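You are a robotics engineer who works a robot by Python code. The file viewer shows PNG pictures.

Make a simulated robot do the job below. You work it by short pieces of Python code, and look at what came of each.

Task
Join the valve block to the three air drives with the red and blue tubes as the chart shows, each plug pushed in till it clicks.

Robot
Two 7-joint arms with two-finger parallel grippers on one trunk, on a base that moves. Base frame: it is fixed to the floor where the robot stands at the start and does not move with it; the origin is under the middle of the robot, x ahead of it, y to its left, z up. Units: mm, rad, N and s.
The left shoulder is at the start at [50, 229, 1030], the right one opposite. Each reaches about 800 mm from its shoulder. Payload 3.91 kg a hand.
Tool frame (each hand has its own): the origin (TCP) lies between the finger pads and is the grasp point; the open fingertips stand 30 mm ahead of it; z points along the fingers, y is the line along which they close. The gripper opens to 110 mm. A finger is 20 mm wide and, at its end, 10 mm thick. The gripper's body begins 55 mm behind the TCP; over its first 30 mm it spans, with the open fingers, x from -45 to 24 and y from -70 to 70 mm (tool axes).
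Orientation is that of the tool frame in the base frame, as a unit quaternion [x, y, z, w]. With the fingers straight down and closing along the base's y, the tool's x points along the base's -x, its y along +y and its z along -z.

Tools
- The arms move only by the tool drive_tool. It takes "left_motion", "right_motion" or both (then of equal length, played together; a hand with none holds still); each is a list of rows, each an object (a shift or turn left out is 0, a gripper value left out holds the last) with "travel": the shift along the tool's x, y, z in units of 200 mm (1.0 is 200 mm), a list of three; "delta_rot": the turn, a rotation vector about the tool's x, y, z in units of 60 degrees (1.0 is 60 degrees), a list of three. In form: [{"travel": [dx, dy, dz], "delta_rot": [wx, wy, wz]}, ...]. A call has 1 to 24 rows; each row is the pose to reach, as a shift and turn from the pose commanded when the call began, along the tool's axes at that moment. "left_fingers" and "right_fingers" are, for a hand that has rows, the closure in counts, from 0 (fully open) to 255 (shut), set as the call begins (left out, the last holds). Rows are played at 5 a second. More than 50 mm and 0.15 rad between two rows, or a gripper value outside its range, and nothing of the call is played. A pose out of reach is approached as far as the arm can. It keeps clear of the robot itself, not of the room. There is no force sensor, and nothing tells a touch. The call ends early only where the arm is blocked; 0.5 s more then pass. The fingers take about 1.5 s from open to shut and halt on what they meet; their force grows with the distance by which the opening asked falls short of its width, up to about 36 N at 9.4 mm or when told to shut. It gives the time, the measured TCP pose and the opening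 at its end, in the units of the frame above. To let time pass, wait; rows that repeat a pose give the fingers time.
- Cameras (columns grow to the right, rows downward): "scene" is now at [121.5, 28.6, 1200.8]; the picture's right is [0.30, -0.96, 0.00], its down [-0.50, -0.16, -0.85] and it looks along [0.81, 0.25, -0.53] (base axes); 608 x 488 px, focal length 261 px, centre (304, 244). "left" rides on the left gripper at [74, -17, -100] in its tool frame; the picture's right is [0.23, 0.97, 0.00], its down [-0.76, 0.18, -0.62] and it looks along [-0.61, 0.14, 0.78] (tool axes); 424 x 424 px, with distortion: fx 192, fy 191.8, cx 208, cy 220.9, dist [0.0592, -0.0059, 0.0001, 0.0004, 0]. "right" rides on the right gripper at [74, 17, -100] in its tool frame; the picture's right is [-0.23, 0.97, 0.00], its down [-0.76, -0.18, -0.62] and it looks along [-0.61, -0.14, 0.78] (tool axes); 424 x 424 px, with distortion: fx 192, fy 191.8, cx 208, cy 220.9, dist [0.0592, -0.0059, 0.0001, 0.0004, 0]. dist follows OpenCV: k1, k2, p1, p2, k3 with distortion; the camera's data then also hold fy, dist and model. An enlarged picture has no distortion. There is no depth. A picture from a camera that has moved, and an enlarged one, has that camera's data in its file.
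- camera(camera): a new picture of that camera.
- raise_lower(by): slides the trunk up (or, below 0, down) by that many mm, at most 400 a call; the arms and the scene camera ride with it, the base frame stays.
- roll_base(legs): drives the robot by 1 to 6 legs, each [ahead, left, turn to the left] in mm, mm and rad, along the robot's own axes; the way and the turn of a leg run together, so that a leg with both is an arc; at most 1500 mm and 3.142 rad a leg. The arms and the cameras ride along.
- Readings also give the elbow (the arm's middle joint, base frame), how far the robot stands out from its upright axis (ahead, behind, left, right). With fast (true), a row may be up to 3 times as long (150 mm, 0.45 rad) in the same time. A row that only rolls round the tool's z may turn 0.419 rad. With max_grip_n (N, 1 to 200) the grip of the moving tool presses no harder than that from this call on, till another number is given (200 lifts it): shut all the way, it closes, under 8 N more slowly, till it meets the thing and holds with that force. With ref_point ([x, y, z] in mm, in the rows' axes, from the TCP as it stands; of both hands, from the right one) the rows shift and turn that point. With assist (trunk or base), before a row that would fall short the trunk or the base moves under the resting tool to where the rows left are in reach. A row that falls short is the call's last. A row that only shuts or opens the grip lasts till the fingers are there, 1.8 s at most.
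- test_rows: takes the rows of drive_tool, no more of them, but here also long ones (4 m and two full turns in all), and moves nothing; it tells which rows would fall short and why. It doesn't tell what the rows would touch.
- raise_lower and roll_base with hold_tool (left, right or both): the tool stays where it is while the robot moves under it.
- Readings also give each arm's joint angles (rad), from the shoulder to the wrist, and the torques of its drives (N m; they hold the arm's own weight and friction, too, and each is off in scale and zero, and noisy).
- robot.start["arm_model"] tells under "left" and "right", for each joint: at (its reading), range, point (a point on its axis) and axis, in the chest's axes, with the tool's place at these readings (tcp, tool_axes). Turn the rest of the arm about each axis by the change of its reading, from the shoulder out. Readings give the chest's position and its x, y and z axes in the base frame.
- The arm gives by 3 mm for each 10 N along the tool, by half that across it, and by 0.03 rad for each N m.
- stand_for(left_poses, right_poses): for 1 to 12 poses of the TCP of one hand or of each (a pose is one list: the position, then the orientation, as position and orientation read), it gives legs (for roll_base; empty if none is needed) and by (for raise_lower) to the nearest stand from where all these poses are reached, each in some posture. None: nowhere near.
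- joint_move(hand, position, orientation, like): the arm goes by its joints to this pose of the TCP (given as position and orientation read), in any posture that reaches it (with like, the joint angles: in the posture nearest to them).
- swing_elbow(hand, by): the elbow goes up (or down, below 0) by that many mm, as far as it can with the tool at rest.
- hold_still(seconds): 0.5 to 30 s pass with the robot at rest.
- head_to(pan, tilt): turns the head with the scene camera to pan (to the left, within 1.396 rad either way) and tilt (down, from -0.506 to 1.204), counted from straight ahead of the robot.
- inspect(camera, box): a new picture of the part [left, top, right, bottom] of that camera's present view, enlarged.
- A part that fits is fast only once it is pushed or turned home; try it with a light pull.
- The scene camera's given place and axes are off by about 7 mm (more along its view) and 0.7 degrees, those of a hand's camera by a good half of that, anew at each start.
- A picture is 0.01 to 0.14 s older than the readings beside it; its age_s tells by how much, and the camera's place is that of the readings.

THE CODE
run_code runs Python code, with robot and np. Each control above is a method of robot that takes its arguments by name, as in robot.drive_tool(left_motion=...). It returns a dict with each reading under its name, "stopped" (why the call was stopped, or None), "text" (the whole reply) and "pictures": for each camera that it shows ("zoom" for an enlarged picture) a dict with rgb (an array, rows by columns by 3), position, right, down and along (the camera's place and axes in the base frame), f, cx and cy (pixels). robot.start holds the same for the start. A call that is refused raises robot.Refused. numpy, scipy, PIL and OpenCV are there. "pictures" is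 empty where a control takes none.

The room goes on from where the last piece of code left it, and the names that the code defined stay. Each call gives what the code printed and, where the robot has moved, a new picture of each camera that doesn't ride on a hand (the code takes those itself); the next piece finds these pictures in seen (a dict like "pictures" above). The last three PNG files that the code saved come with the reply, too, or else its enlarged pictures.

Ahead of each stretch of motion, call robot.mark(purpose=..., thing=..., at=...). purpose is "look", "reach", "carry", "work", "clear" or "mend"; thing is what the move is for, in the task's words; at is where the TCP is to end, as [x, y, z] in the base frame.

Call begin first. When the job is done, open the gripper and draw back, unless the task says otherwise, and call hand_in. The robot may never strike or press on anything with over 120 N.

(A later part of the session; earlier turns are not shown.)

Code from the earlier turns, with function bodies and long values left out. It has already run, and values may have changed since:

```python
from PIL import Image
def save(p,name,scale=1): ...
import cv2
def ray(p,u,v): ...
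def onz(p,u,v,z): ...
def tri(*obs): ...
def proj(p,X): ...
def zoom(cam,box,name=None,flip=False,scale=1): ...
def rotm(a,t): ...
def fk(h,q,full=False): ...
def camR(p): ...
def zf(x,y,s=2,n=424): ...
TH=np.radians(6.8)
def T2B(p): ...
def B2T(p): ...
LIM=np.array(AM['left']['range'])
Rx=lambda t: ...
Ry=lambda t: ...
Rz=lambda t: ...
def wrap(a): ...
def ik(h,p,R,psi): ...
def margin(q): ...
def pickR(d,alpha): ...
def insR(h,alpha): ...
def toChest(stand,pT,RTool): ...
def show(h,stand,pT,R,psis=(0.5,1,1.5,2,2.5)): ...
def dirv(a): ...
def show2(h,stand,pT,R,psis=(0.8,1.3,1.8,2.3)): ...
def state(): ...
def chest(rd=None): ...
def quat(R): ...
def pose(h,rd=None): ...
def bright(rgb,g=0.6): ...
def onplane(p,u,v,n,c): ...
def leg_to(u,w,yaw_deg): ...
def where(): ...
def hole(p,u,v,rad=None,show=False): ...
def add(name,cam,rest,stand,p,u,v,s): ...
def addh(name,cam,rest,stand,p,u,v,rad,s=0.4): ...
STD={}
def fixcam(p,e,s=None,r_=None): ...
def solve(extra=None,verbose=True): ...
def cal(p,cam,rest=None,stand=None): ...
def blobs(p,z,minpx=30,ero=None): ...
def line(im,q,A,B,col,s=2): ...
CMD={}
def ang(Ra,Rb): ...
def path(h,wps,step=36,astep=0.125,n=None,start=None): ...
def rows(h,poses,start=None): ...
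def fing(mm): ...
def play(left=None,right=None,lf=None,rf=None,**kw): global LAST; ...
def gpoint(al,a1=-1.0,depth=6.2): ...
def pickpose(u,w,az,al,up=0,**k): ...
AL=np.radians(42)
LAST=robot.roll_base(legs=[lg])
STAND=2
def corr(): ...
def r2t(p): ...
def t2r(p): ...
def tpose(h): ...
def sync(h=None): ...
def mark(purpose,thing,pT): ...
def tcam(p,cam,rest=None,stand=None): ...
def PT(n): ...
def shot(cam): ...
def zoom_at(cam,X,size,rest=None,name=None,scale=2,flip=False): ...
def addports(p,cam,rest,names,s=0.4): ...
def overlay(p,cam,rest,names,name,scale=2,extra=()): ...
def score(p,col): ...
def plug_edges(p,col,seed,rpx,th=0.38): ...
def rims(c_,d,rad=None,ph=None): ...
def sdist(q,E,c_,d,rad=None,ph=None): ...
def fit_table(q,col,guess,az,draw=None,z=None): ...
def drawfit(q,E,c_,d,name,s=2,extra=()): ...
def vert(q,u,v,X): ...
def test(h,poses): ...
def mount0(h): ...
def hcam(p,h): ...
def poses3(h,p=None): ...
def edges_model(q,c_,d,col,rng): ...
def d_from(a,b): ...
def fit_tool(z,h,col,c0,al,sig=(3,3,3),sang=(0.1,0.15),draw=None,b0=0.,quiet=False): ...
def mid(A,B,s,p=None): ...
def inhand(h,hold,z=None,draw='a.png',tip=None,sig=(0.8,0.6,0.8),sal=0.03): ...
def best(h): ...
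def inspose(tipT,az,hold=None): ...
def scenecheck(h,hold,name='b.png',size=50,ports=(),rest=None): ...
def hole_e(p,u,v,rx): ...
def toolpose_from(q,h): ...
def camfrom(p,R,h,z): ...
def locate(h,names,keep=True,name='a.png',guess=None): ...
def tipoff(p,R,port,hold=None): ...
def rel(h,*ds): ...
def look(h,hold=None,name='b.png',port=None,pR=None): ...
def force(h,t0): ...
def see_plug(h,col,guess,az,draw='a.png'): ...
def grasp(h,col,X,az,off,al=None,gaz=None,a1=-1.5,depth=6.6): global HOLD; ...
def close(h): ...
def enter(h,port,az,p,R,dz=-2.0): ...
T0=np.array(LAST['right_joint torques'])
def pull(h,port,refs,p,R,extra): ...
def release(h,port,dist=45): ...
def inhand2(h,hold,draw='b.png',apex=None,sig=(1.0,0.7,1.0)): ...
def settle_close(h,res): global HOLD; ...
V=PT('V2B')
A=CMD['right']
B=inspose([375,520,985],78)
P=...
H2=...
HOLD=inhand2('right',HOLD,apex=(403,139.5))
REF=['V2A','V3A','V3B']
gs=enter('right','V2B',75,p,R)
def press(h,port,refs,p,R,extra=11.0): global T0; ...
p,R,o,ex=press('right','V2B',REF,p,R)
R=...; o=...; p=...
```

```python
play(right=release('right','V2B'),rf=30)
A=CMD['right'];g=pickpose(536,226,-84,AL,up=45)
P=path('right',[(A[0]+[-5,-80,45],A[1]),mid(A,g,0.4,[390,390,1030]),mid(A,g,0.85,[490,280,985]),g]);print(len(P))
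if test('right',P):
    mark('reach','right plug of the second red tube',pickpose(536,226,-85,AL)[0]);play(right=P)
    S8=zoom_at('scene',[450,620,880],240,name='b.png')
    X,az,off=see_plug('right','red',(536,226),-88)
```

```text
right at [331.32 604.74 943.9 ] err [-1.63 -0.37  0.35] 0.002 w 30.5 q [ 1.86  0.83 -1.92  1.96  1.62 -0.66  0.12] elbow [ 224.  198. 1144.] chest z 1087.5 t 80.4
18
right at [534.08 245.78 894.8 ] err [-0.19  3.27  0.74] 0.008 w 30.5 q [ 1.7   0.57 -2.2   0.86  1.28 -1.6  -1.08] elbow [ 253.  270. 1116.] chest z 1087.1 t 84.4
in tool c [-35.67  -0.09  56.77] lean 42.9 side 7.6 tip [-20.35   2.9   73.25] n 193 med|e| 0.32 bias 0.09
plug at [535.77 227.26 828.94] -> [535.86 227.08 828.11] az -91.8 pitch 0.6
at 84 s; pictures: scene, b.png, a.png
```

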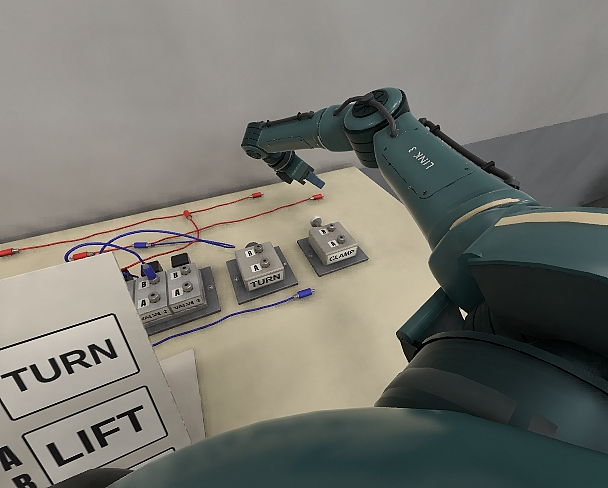

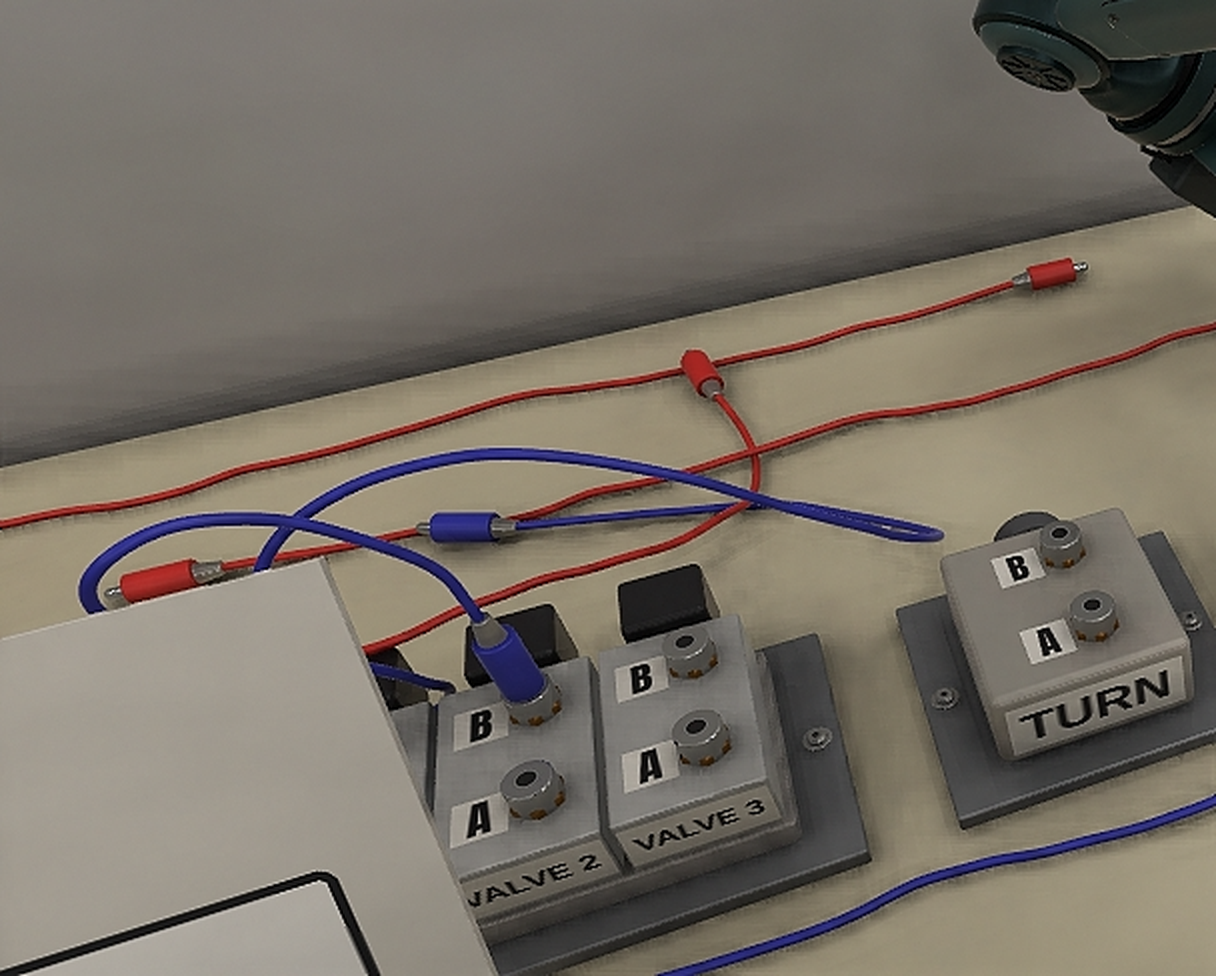

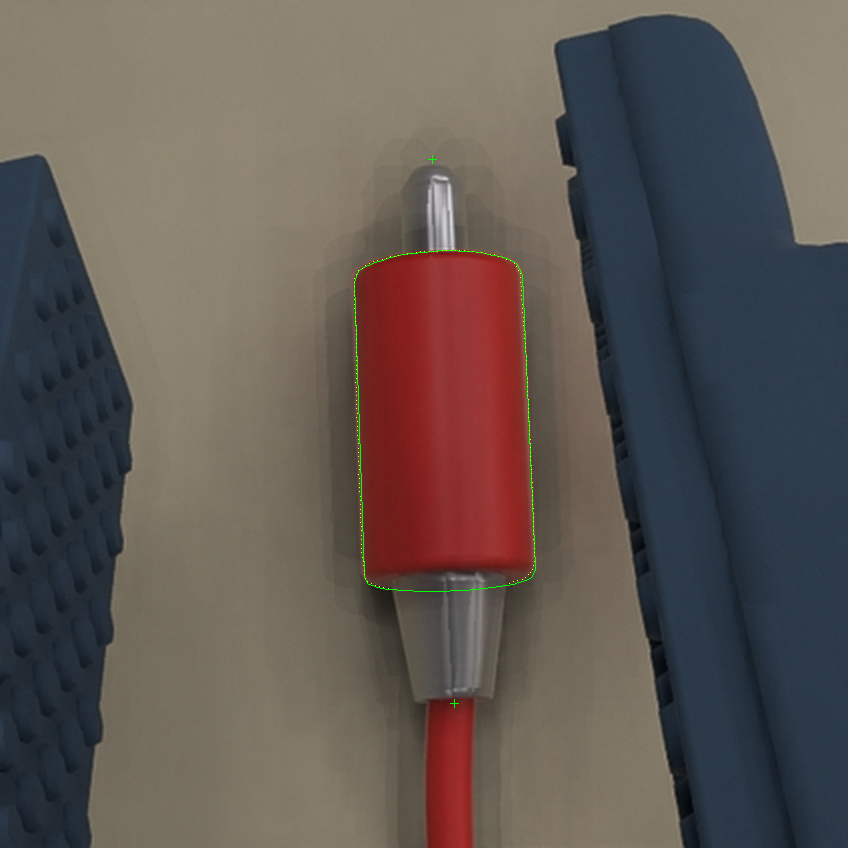

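```python
z=zoom_at('scene',[545,600,825],70,name='c.png')
res=grasp('right','red',X,az,off,gaz=-87)
if res is not None and np.linalg.norm(res[0]-res[1])<4:
    settle_close('right',res);H2=inhand('right',dict(HOLD),draw='b.png')
```

```text
right at [533.35 243.85 848.8 ] err [-0.86  2.32 -0.47] 0.005 w 30.5 q [ 1.59  0.53 -2.18  0.74  1.28 -1.56 -1.05] elbow [ 265.  284. 1080.] chest z 1087.1 t 85.6
in tool c [-5.   -2.54 26.16] lean 41.6 side 4.3 tip [10.03 -0.84 43.08] n 190 med|e| 0.20 bias -0.03
depth 6.3 a1 -0.5
right at [535.66 242.17 849.4 ] err [ 0.27 -0.24  0.38] 0.005 w 12.6 q [ 1.58  0.52 -2.17  0.72  1.28 -1.56 -1.06] elbow [ 260.  287. 1082.] chest z 1087.1 t 86.2
in hand c [-4.96 -1.13 25.93] lean 42.2 side 0.3 tip [10.28 -1.03 42.75] n 107 med 0.33 depth 6.5 a1 -0.4
at 86 s; pictures: scene, c.png, a.png, b.png
```

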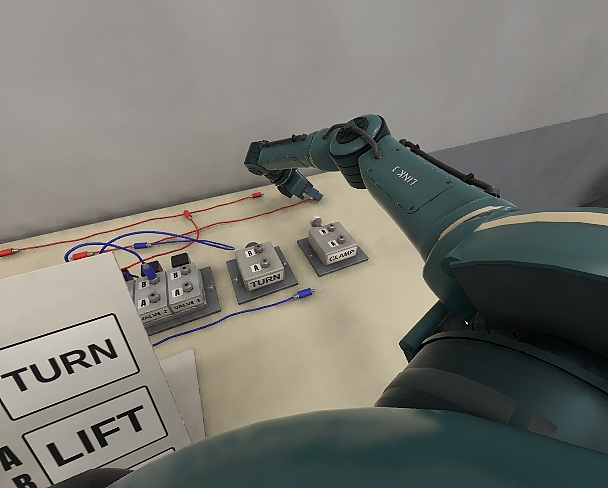

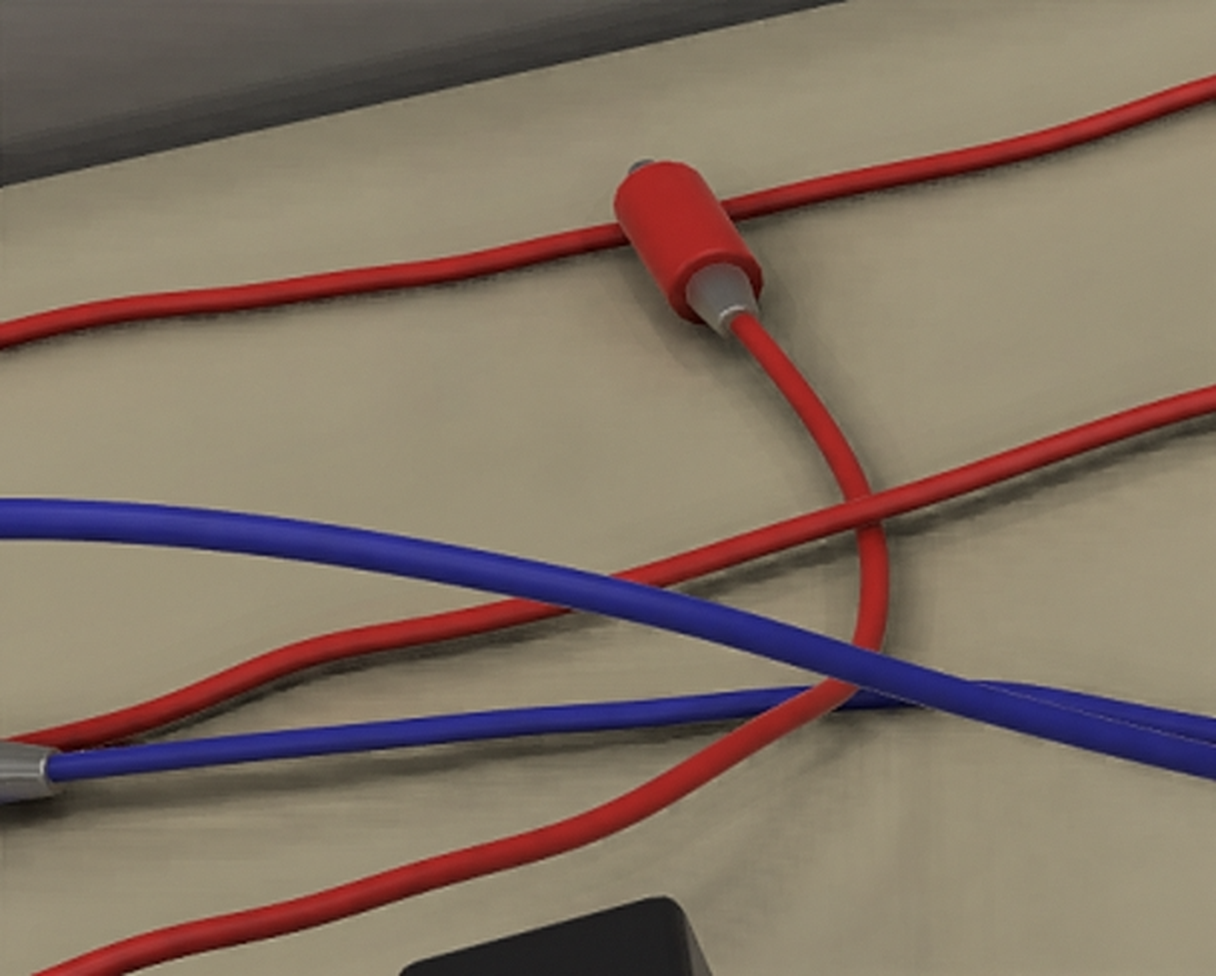

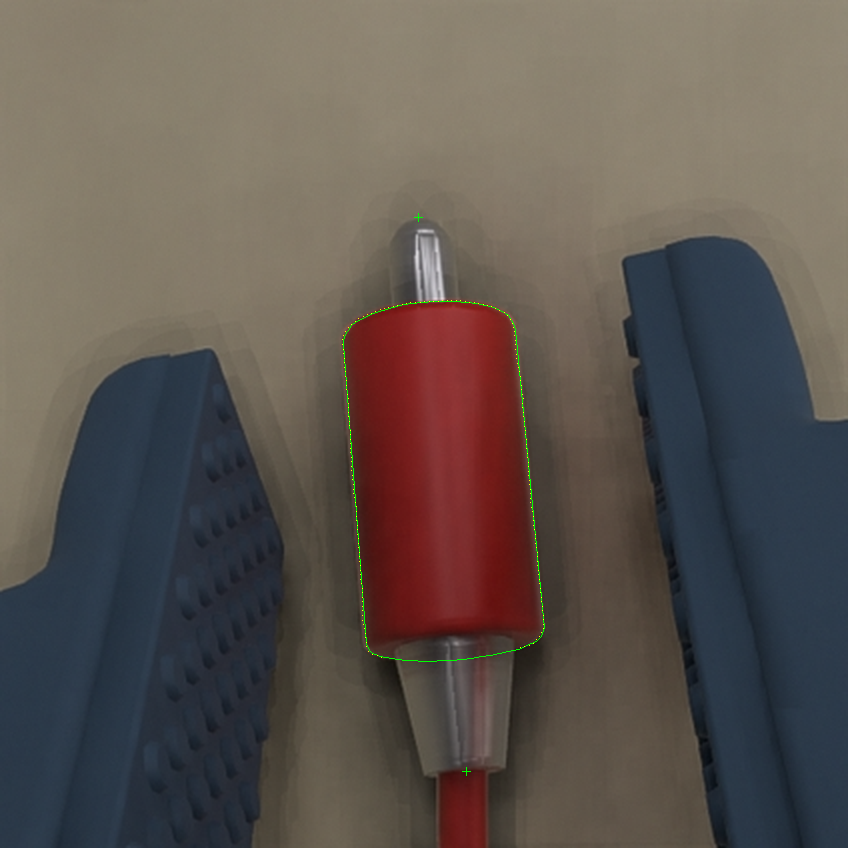

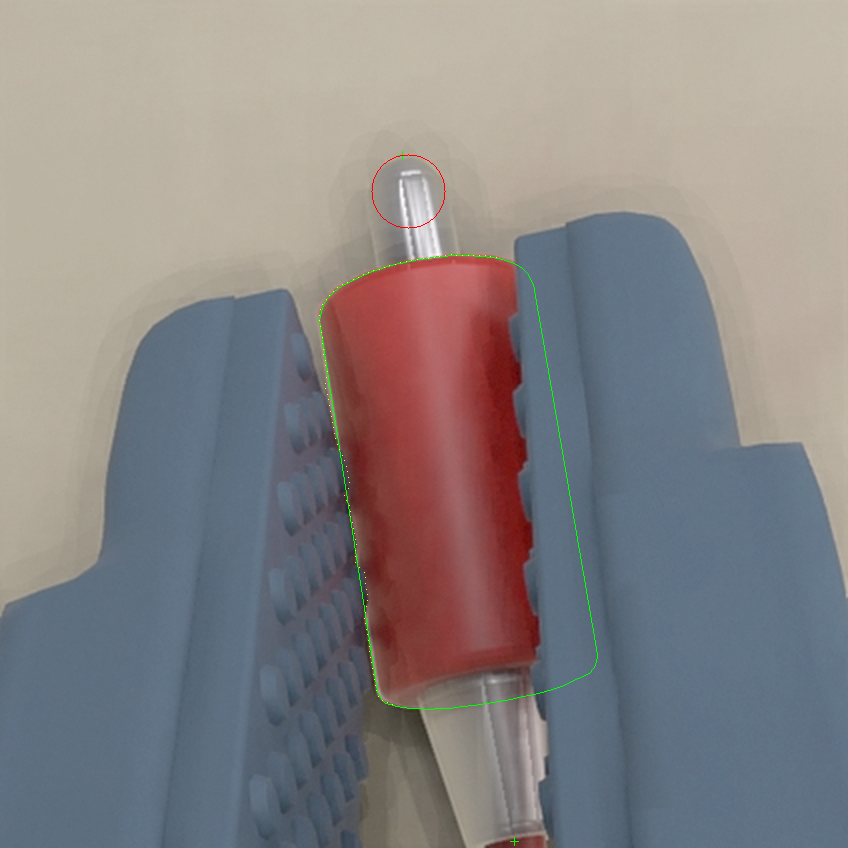

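```python
HOLD=dict(H2,al=AL,b=0.,d=d_from(AL,0))
V=PT('V2A');A=CMD['right'];B=inspose([470,450,1050],80)
P=path('right',[(A[0]+[-4,4,40],A[1]),mid(A,B,0.5,[510,325,1030]),B,inspose([410,680,1055],78),inspose([320,670,1015],76),inspose(V+[0,0,45],75),inspose(V+[0,0,14],75)],step=40,astep=.135);print(len(P))
if test('right',P[:24]):
    mark('carry','second red tube to valve 2 A',inspose(V-[0,0,10],75)[0]);play(right=P)
    z2=zoom_at('scene',[450,620,880],240,name='c.png')
    H2=inhand2('right',HOLD)
    p,R=locate('right',['V2A','V3A','V3B']);print(tipoff(p,R,'V2A',H2),R@H2['d'])
```

```text
26
right at [294.13 634.22 931.3 ] err [-1.3   0.33 -0.17] 0.008 w 12.6 q [ 1.78  0.76 -1.87  2.05  1.37 -0.66  0.39] elbow [ 235.  215. 1131.] chest z 1087.3 t 92.4
in hand c [-4.74 -1.33 25.46] lean 41.8 side 0.2 tip [10.4  -1.26 42.38] n 75 med 0.53 depth 6.9 a1 -0.1
apex [398.69 158.35] contrast 47
in hand c [-4.75 -1.33 25.46] lean 40.8 side -0.1 tip [10.08 -1.38 42.65] n 77 med 0.53 depth 6.9 a1 0.0
shift [0.12 1.35 0.3 ] [-0.23 -0.55  0.61] res [-0.2 -0.2  0.   0.   0.2  0.2]
[-0.51  1.71 14.96] [ 0.01  0.02 -1.  ]
at 93 s; pictures: scene, c.png, b.png, a.png
```

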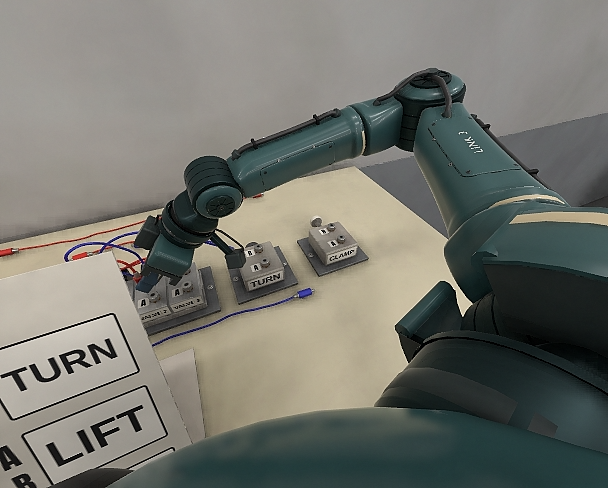

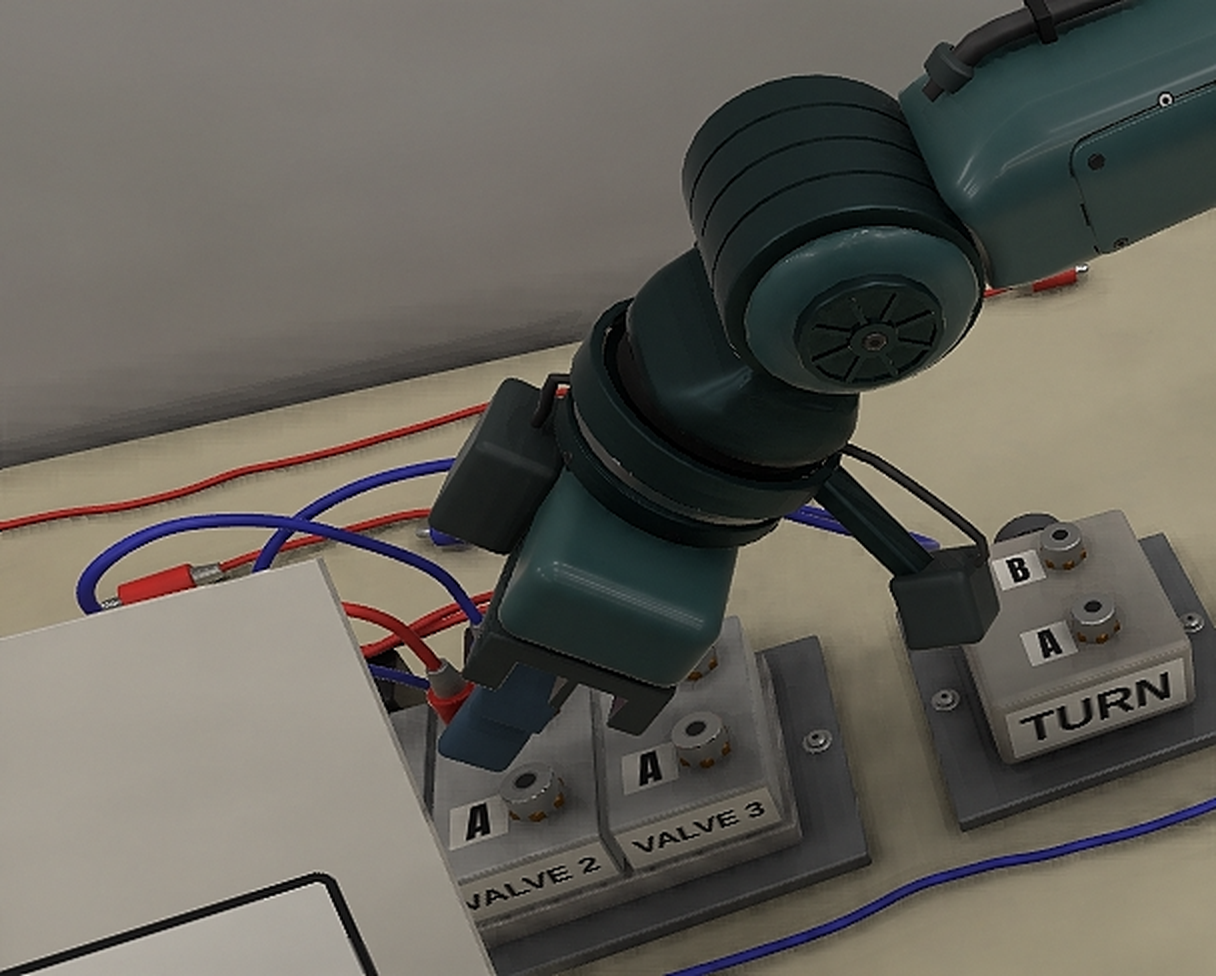

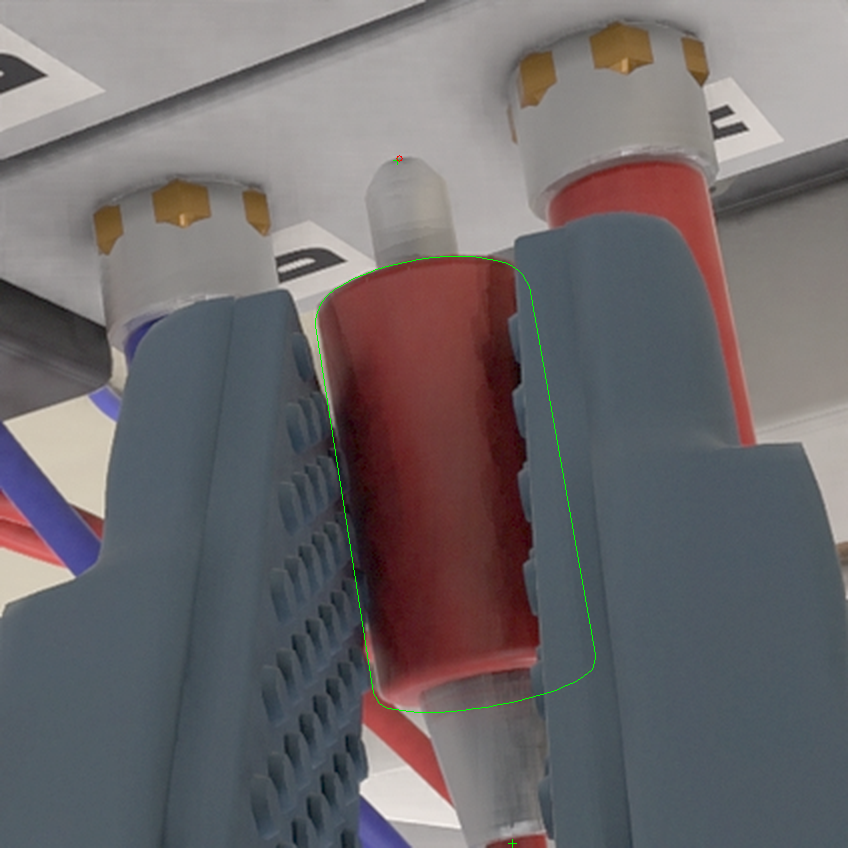

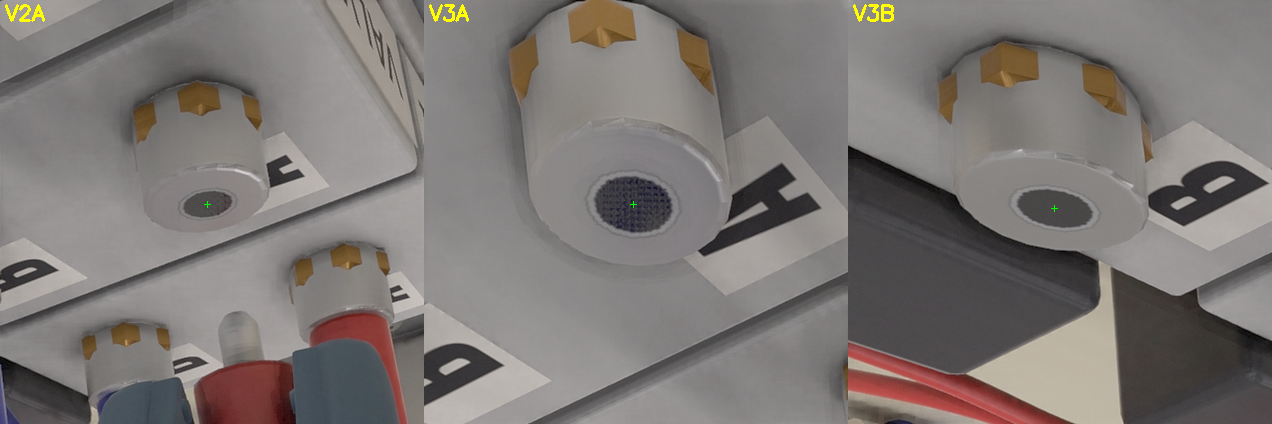

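```python
def plug_in(h,port,az,refs,p,R):
    gs=enter(h,port,az,p,R)
    p,R=locate(h,refs,name=None,guess=gs,keep=False);o=tipoff(p,R,port);print('mouth',o);look(h,port=port,pR=(p,R),name='c.png')
    if np.hypot(o[0],o[1])>1.2 or o[2]>-0.4: print('not in the mouth');return p,R
    p,R,o,ex=press(h,port,refs,p,R)
    if o[2]<-9.3: p,R,o=pull(h,port,refs,p,R,ex)
    return p,R
HOLD=H2
p,R=plug_in('right','V2A',75,['V3A','V3B'],p,R)
```

```text
right at [294.44 633.48 916.5 ] err [-1.81  0.32  1.44] 0.007 w 12.6 q [ 1.76  0.75 -1.88  2.04  1.35 -0.67  0.4 ] elbow [ 240.  222. 1126.] chest z 1087.6 t 93.7
shift [ 0.51  0.99 -0.09] [0.25 0.35 0.61] res [-0.3  0.3  0.3 -0.3]
mouth [-0.22 -0.8  -1.13]
right at [295.08 632.09 907.6 ] err [-1.32 -1.63 12.51] 0.031 w 12.6 q [ 1.72  0.76 -1.89  2.04  1.29 -0.64  0.42] elbow [ 241.  218. 1119.] chest z 1088.7 t 95.0
shift [-0.55  1.29  0.03] [0.23 0.25 0.37] res [-0.1  0.1  0.2 -0.1]
pressed [-0.25 -0.83 -9.44] F [-1.69 -5.02 18.99]
right at [295.23 633.28 909.3 ] err [-1.18 -0.43 -1.29] 0.004 w 12.6 q [ 1.74  0.75 -1.88  2.04  1.33 -0.67  0.41] elbow [ 243.  220. 1120.] chest z 1086.6 t 95.6
shift [-0.59  0.24 -0.37] [ 0.13  0.05 -0.  ] res [ 0.  -0.1  0.   0. ]
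pulled [-0.18 -0.88 -9.45] F [ 2.17  3.69 -7.68]
at 96 s; pictures: scene, c.png, a.png, b.png
```

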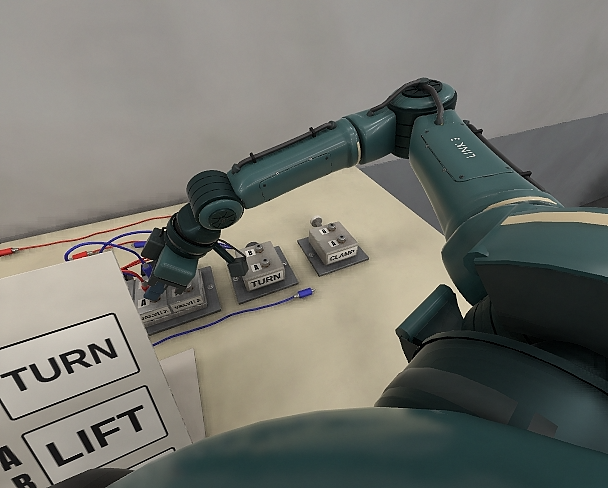

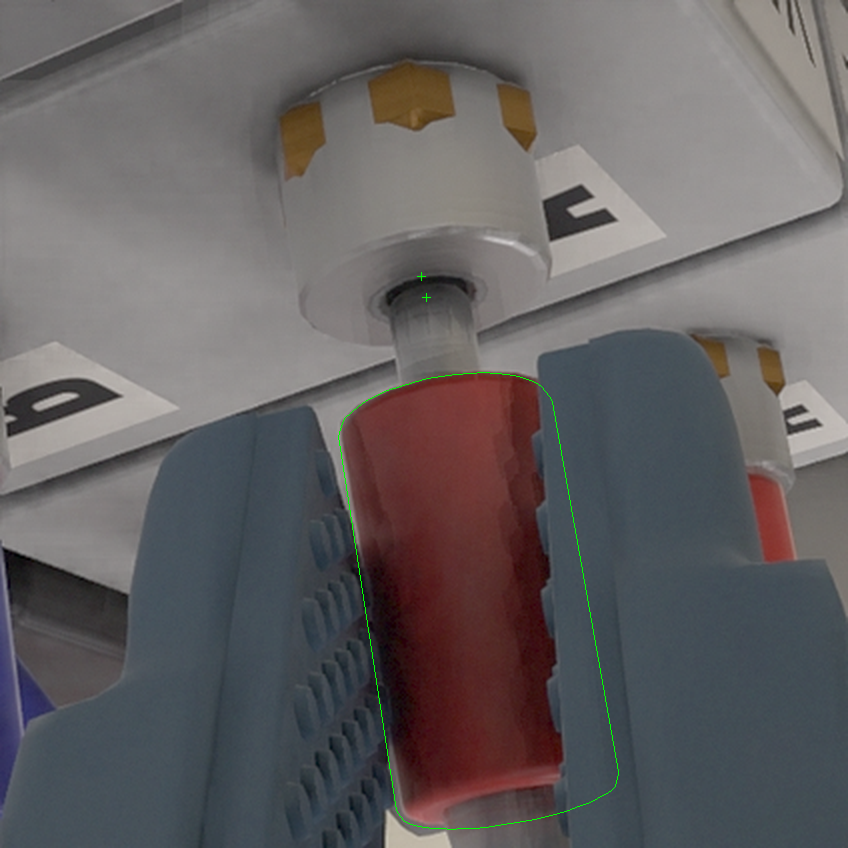

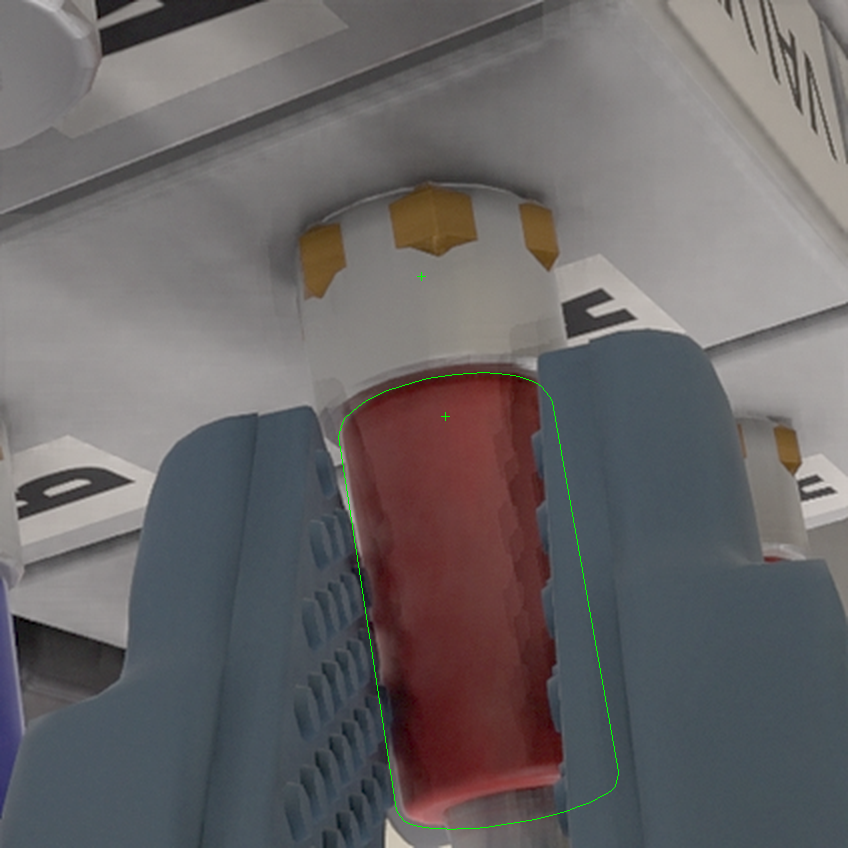

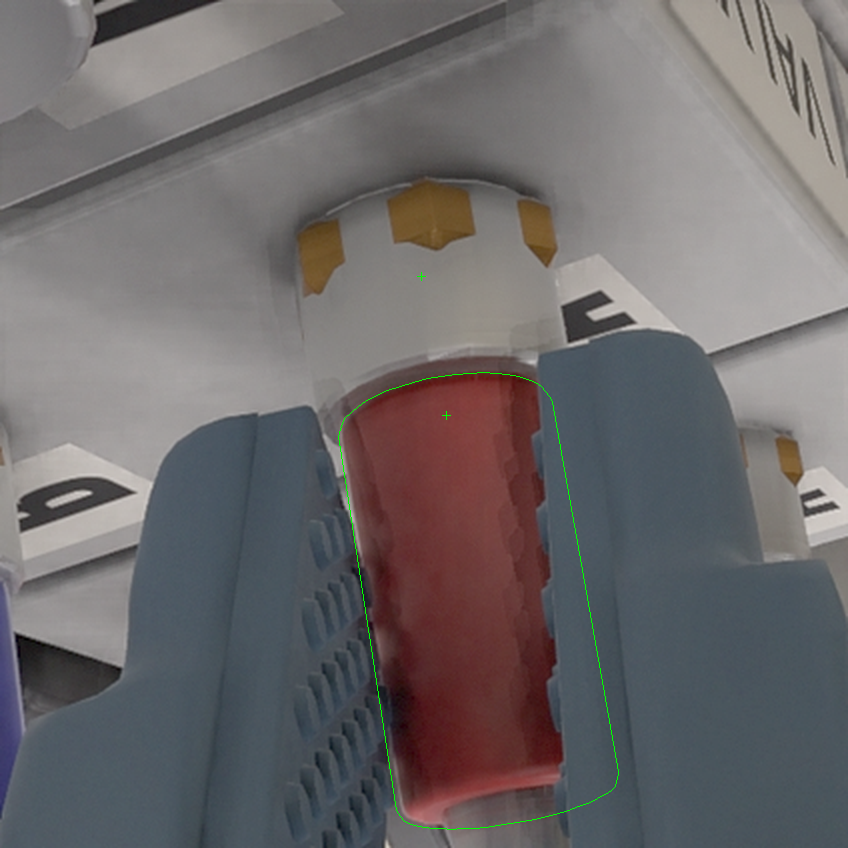

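```python
play(right=release('right','V2A'),rf=30)
p,R=locate('right',['V3A','V3B'],name=None,keep=False)
def seat(h,p,R,ports,name='a.png'):
    tiles=[];full=shot(h)
    for n in ports:
        X=PT(n)+[0,0,8];u,v=proj(camfrom(p,R,h,full),X);l,t=np.clip(u-36,0,352),np.clip(v-36,0,352);z=zoom(h,[l,t,l+72,t+72]);q=camfrom(p,R,h,z);q['rgb']=bright(q['rgb'])
        im=drawfit(q,[],PT(n)+[0,0,12.6],np.array([0,0,-1.]),None);tiles.append(np.ascontiguousarray(im[::-1,::-1]));cv2.putText(tiles[-1],n,(5,30),0,1,(255,255,0),2)
    if len(tiles)%2 and len(tiles)>1: tiles.append(tiles[0]*0)
    Image.fromarray(np.vstack([np.hstack(tiles[i:i+2]) for i in range(0,len(tiles),2)])).save(name)
seat('right',p,R,['V2A','V2B']);h_=shot('right');Image.fromarray(bright(h_['rgb'][::-1,::-1])).resize((848,848),Image.LANCZOS).save('h.png')
```

```text
right at [287.97 603.53 942.6 ] err [-0.86 -1.96 -0.21] 0.004 w 30.6 q [ 1.83  0.85 -1.87  2.12  1.45 -0.71  0.33] elbow [ 221.  189. 1136.] chest z 1086.9 t 97.2
shift [-0.43  0.63  0.02] [0.25 0.   0.42] res [-0.1 -0.1  0.2  0.1]
at 97 s; pictures: scene, a.png, h.png
```

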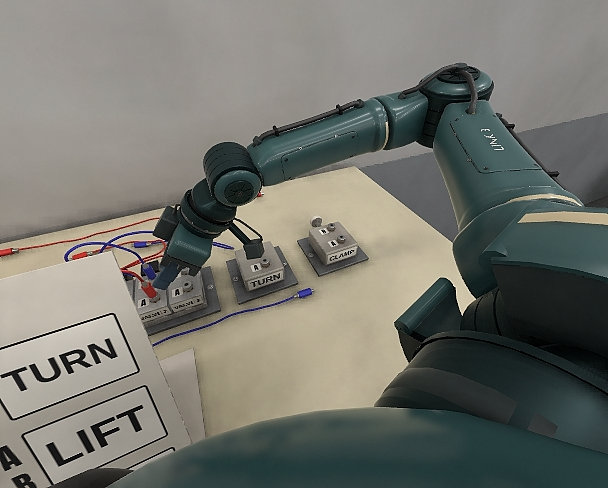

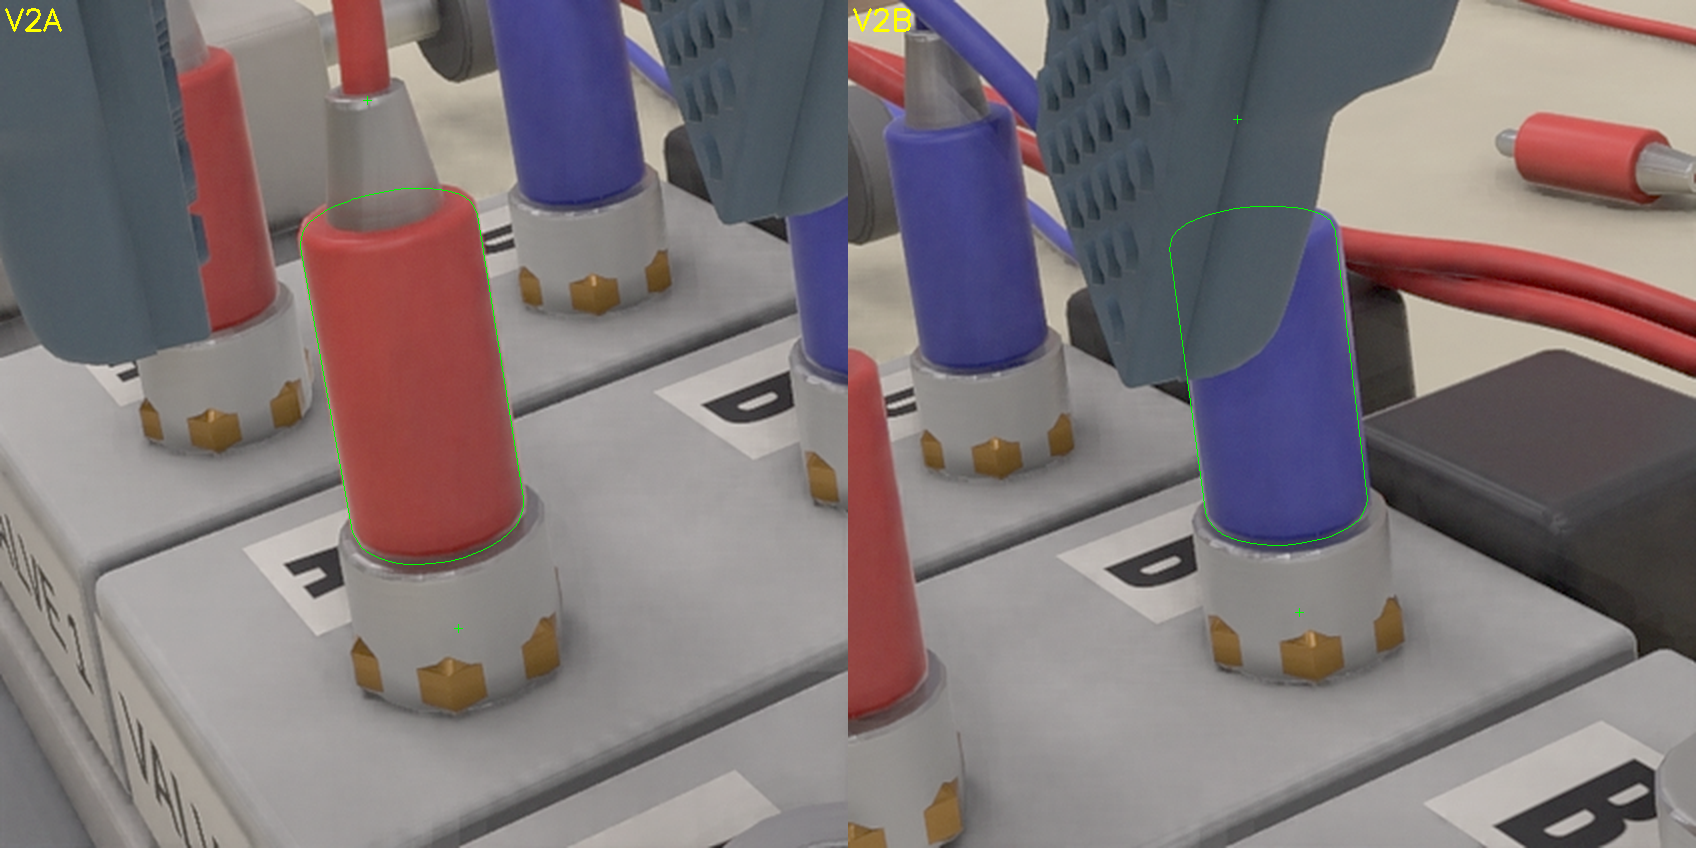

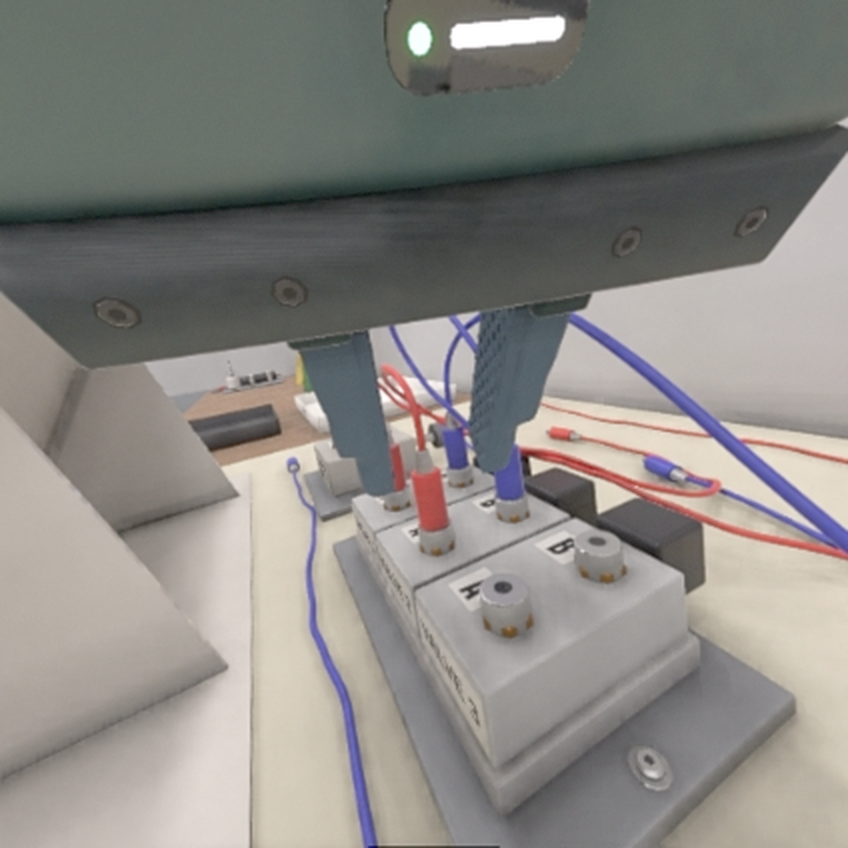

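```python
def stand_now():
    c=r2t(LAST['chest position']);return (c[0],c[1],LAST['robot x, y, heading'][2]+STD[STAND][2]-TH,c[2])
def track(h,poses,verbose=True):
    """joint angles along a path with the present swivel kept"""
    st=stand_now();q=np.array(LAST[h+'_joint angles']);out=[]
    for pT,R in poses:
        p,Rc=toChest(st,pT,R);best_=None
        for psi in np.arange(0.6,2.9,0.1):
            for s_ in ik(h,p,Rc,psi):
                s_=q+wrap(s_-q);c_=np.sum((s_-q)**2*[2,2,2,1,.5,.5,.3])+3*np.sum(np.clip(0.2-np.minimum(s_-LIM[:,0],LIM[:,1]-s_),0,None)**2)
                if best_ is None or c_<best_[0]: best_=(c_,s_,psi)
        if best_ is None: print('out of reach',pT);return
        q=best_[1];out.append(q)
        if verbose: print(pT.round(),q,'psi %.1f'%best_[2],'' if margin(q)>0.02 else 'LIMIT')
    return out
z=zoom_at('scene',[595,584,830],60,name='a.png')
A=CMD['right'];g=pickpose(590,580,17,np.radians(48),up=70)
print(np.degrees(ang(A[1],g[1])))
st=stand_now();show2('right',st,(601,584,830),pickR(dirv(17),np.radians(50)));show2('right',st,(346,454,892),insR(dirv(75),AL))
```

```text
137.58578925635578
  psi 0.8 [ 1.07  0.27 -0.78  0.98] [ 0.5  -1.12 -2.67] | [-2.64  1.12  0.48] elbow [237. 356. 954.]
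  psi 1.3 [ 1.28  0.39 -1.29  0.98] [ 0.83 -0.97 -2.45] | [-2.31  0.97  0.69] elbow [ 257.  331. 1007.]
  psi 1.8 [ 1.52  0.39 -1.83  0.98] [ 1.17 -0.78 -2.29] | [-1.97  0.78  0.86] elbow [ 267.  333. 1068.]
  psi 2.3 [ 1.73  0.28 -2.35  0.98] [ 1.54 -0.54 -2.2 ] | [-1.6   0.54  0.94] elbow [ 265.  363. 1122.]
  psi 0.8 [ 0.35  0.83 -0.07  2.04] [ 1.38 -1.5  -0.45] | [-1.76  1.5   2.69] elbow [111. 151. 896.]
  psi 1.3 [ 0.6   1.23 -0.56  2.04] [ 1.63 -1.07 -0.43] | [-1.51  1.07  2.72] elbow [ 116.   89. 1002.]
  psi 1.8 [ 2.12  1.31 -2.31  2.04] [ 1.97 -0.65 -0.55] | [-1.17  0.65  2.59] elbow [ 128.   86. 1125.]
at 97 s; pictures: a.png
```

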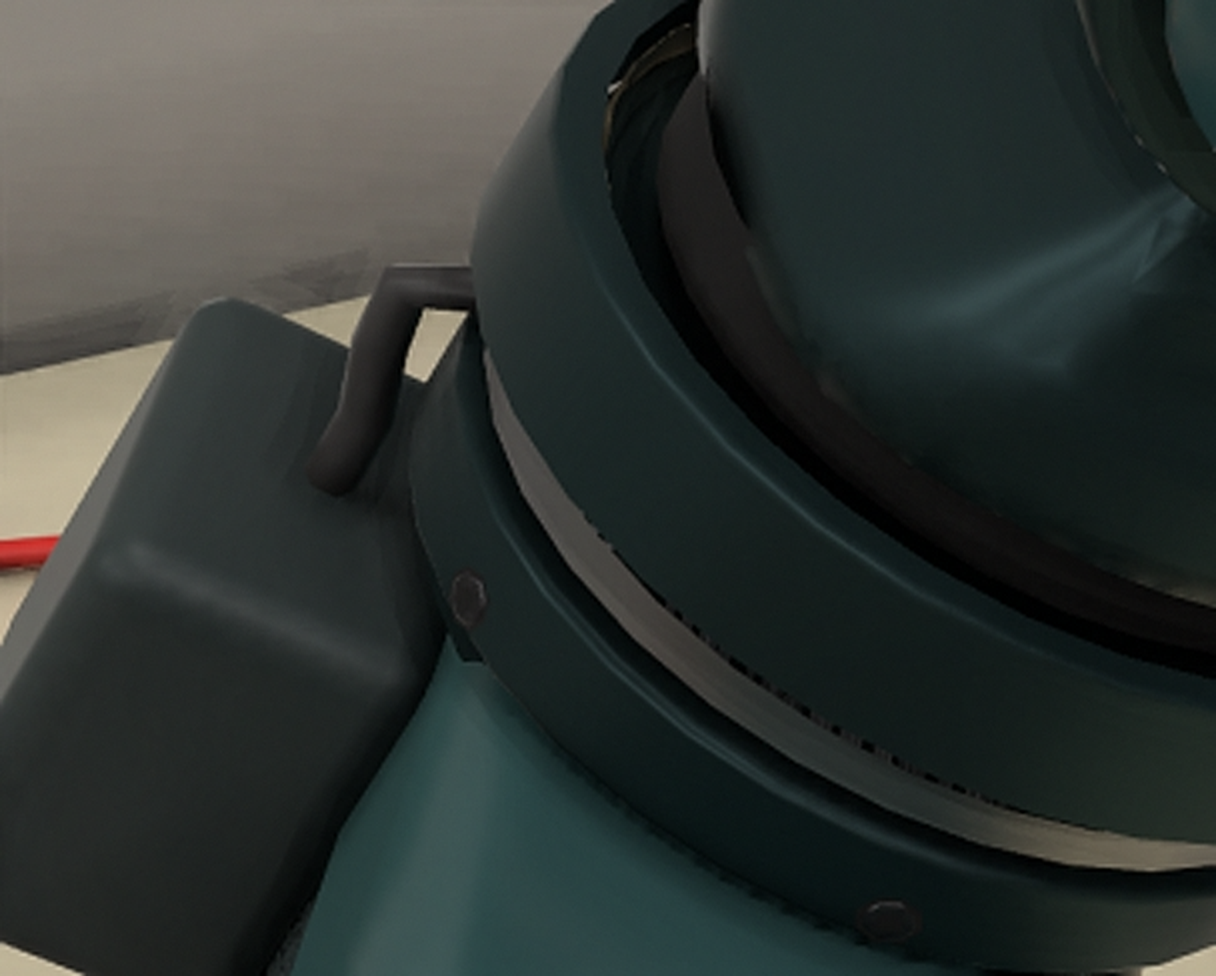

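```python
A=CMD['right'];g=pickpose(598,583,17,np.radians(48),up=70)
P=path('right',[(A[0]+[0,-60,70],A[1]),mid(A,g,0.45,[420,510,1060]),mid(A,g,0.9,[545,560,1010]),g]);print(len(P));track('right',P[::3])
if test('right',P):
    mark('reach','free plug of the first red tube',pickpose(598,583,17,AL)[0]);play(right=P)
    z=zoom_at('right',[598,583,830],72,name='a.png');h_=shot('right');save(h_,'h.png',2);z2=zoom_at('scene',[598,583,830],100,name='b.png')
```

```text
24
[289. 594. 956.] [ 1.92  0.89 -1.93  2.14  1.53 -0.7   0.29] psi 1.8 
[ 292.  539. 1022.] [ 2.08  1.06 -1.86  2.15  1.82 -0.91 -0.04] psi 1.7 
[ 330.  521. 1045.] [ 2.12  1.   -1.84  1.97  1.91 -1.09 -0.49] psi 1.7 
[ 388.  512. 1058.] [ 2.09  0.89 -1.81  1.74  1.87 -1.23 -0.93] psi 1.7 
[ 436.  511. 1059.] [ 2.03  0.79 -1.77  1.57  1.75 -1.29 -1.31] psi 1.7 
[ 479.  526. 1048.] [ 1.95  0.69 -1.73  1.44  1.59 -1.27 -1.64] psi 1.7 
[ 522.  549. 1026.] [ 1.85  0.59 -1.71  1.32  1.41 -1.19 -1.95] psi 1.7 
[567. 570. 970.] [ 1.76  0.49 -1.83  1.17  1.3  -0.96 -2.21] psi 1.8 
right at [584.8  579.43 922.8 ] err [-0.15  0.42  2.26] 0.005 w 30.6 q [ 1.68  0.41 -1.91  1.05  1.26 -0.81 -2.27] elbow [ 265.  324. 1115.] chest z 1091.8 t 102.5
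at 102 s; pictures: scene, a.png, h.png, b.png
```

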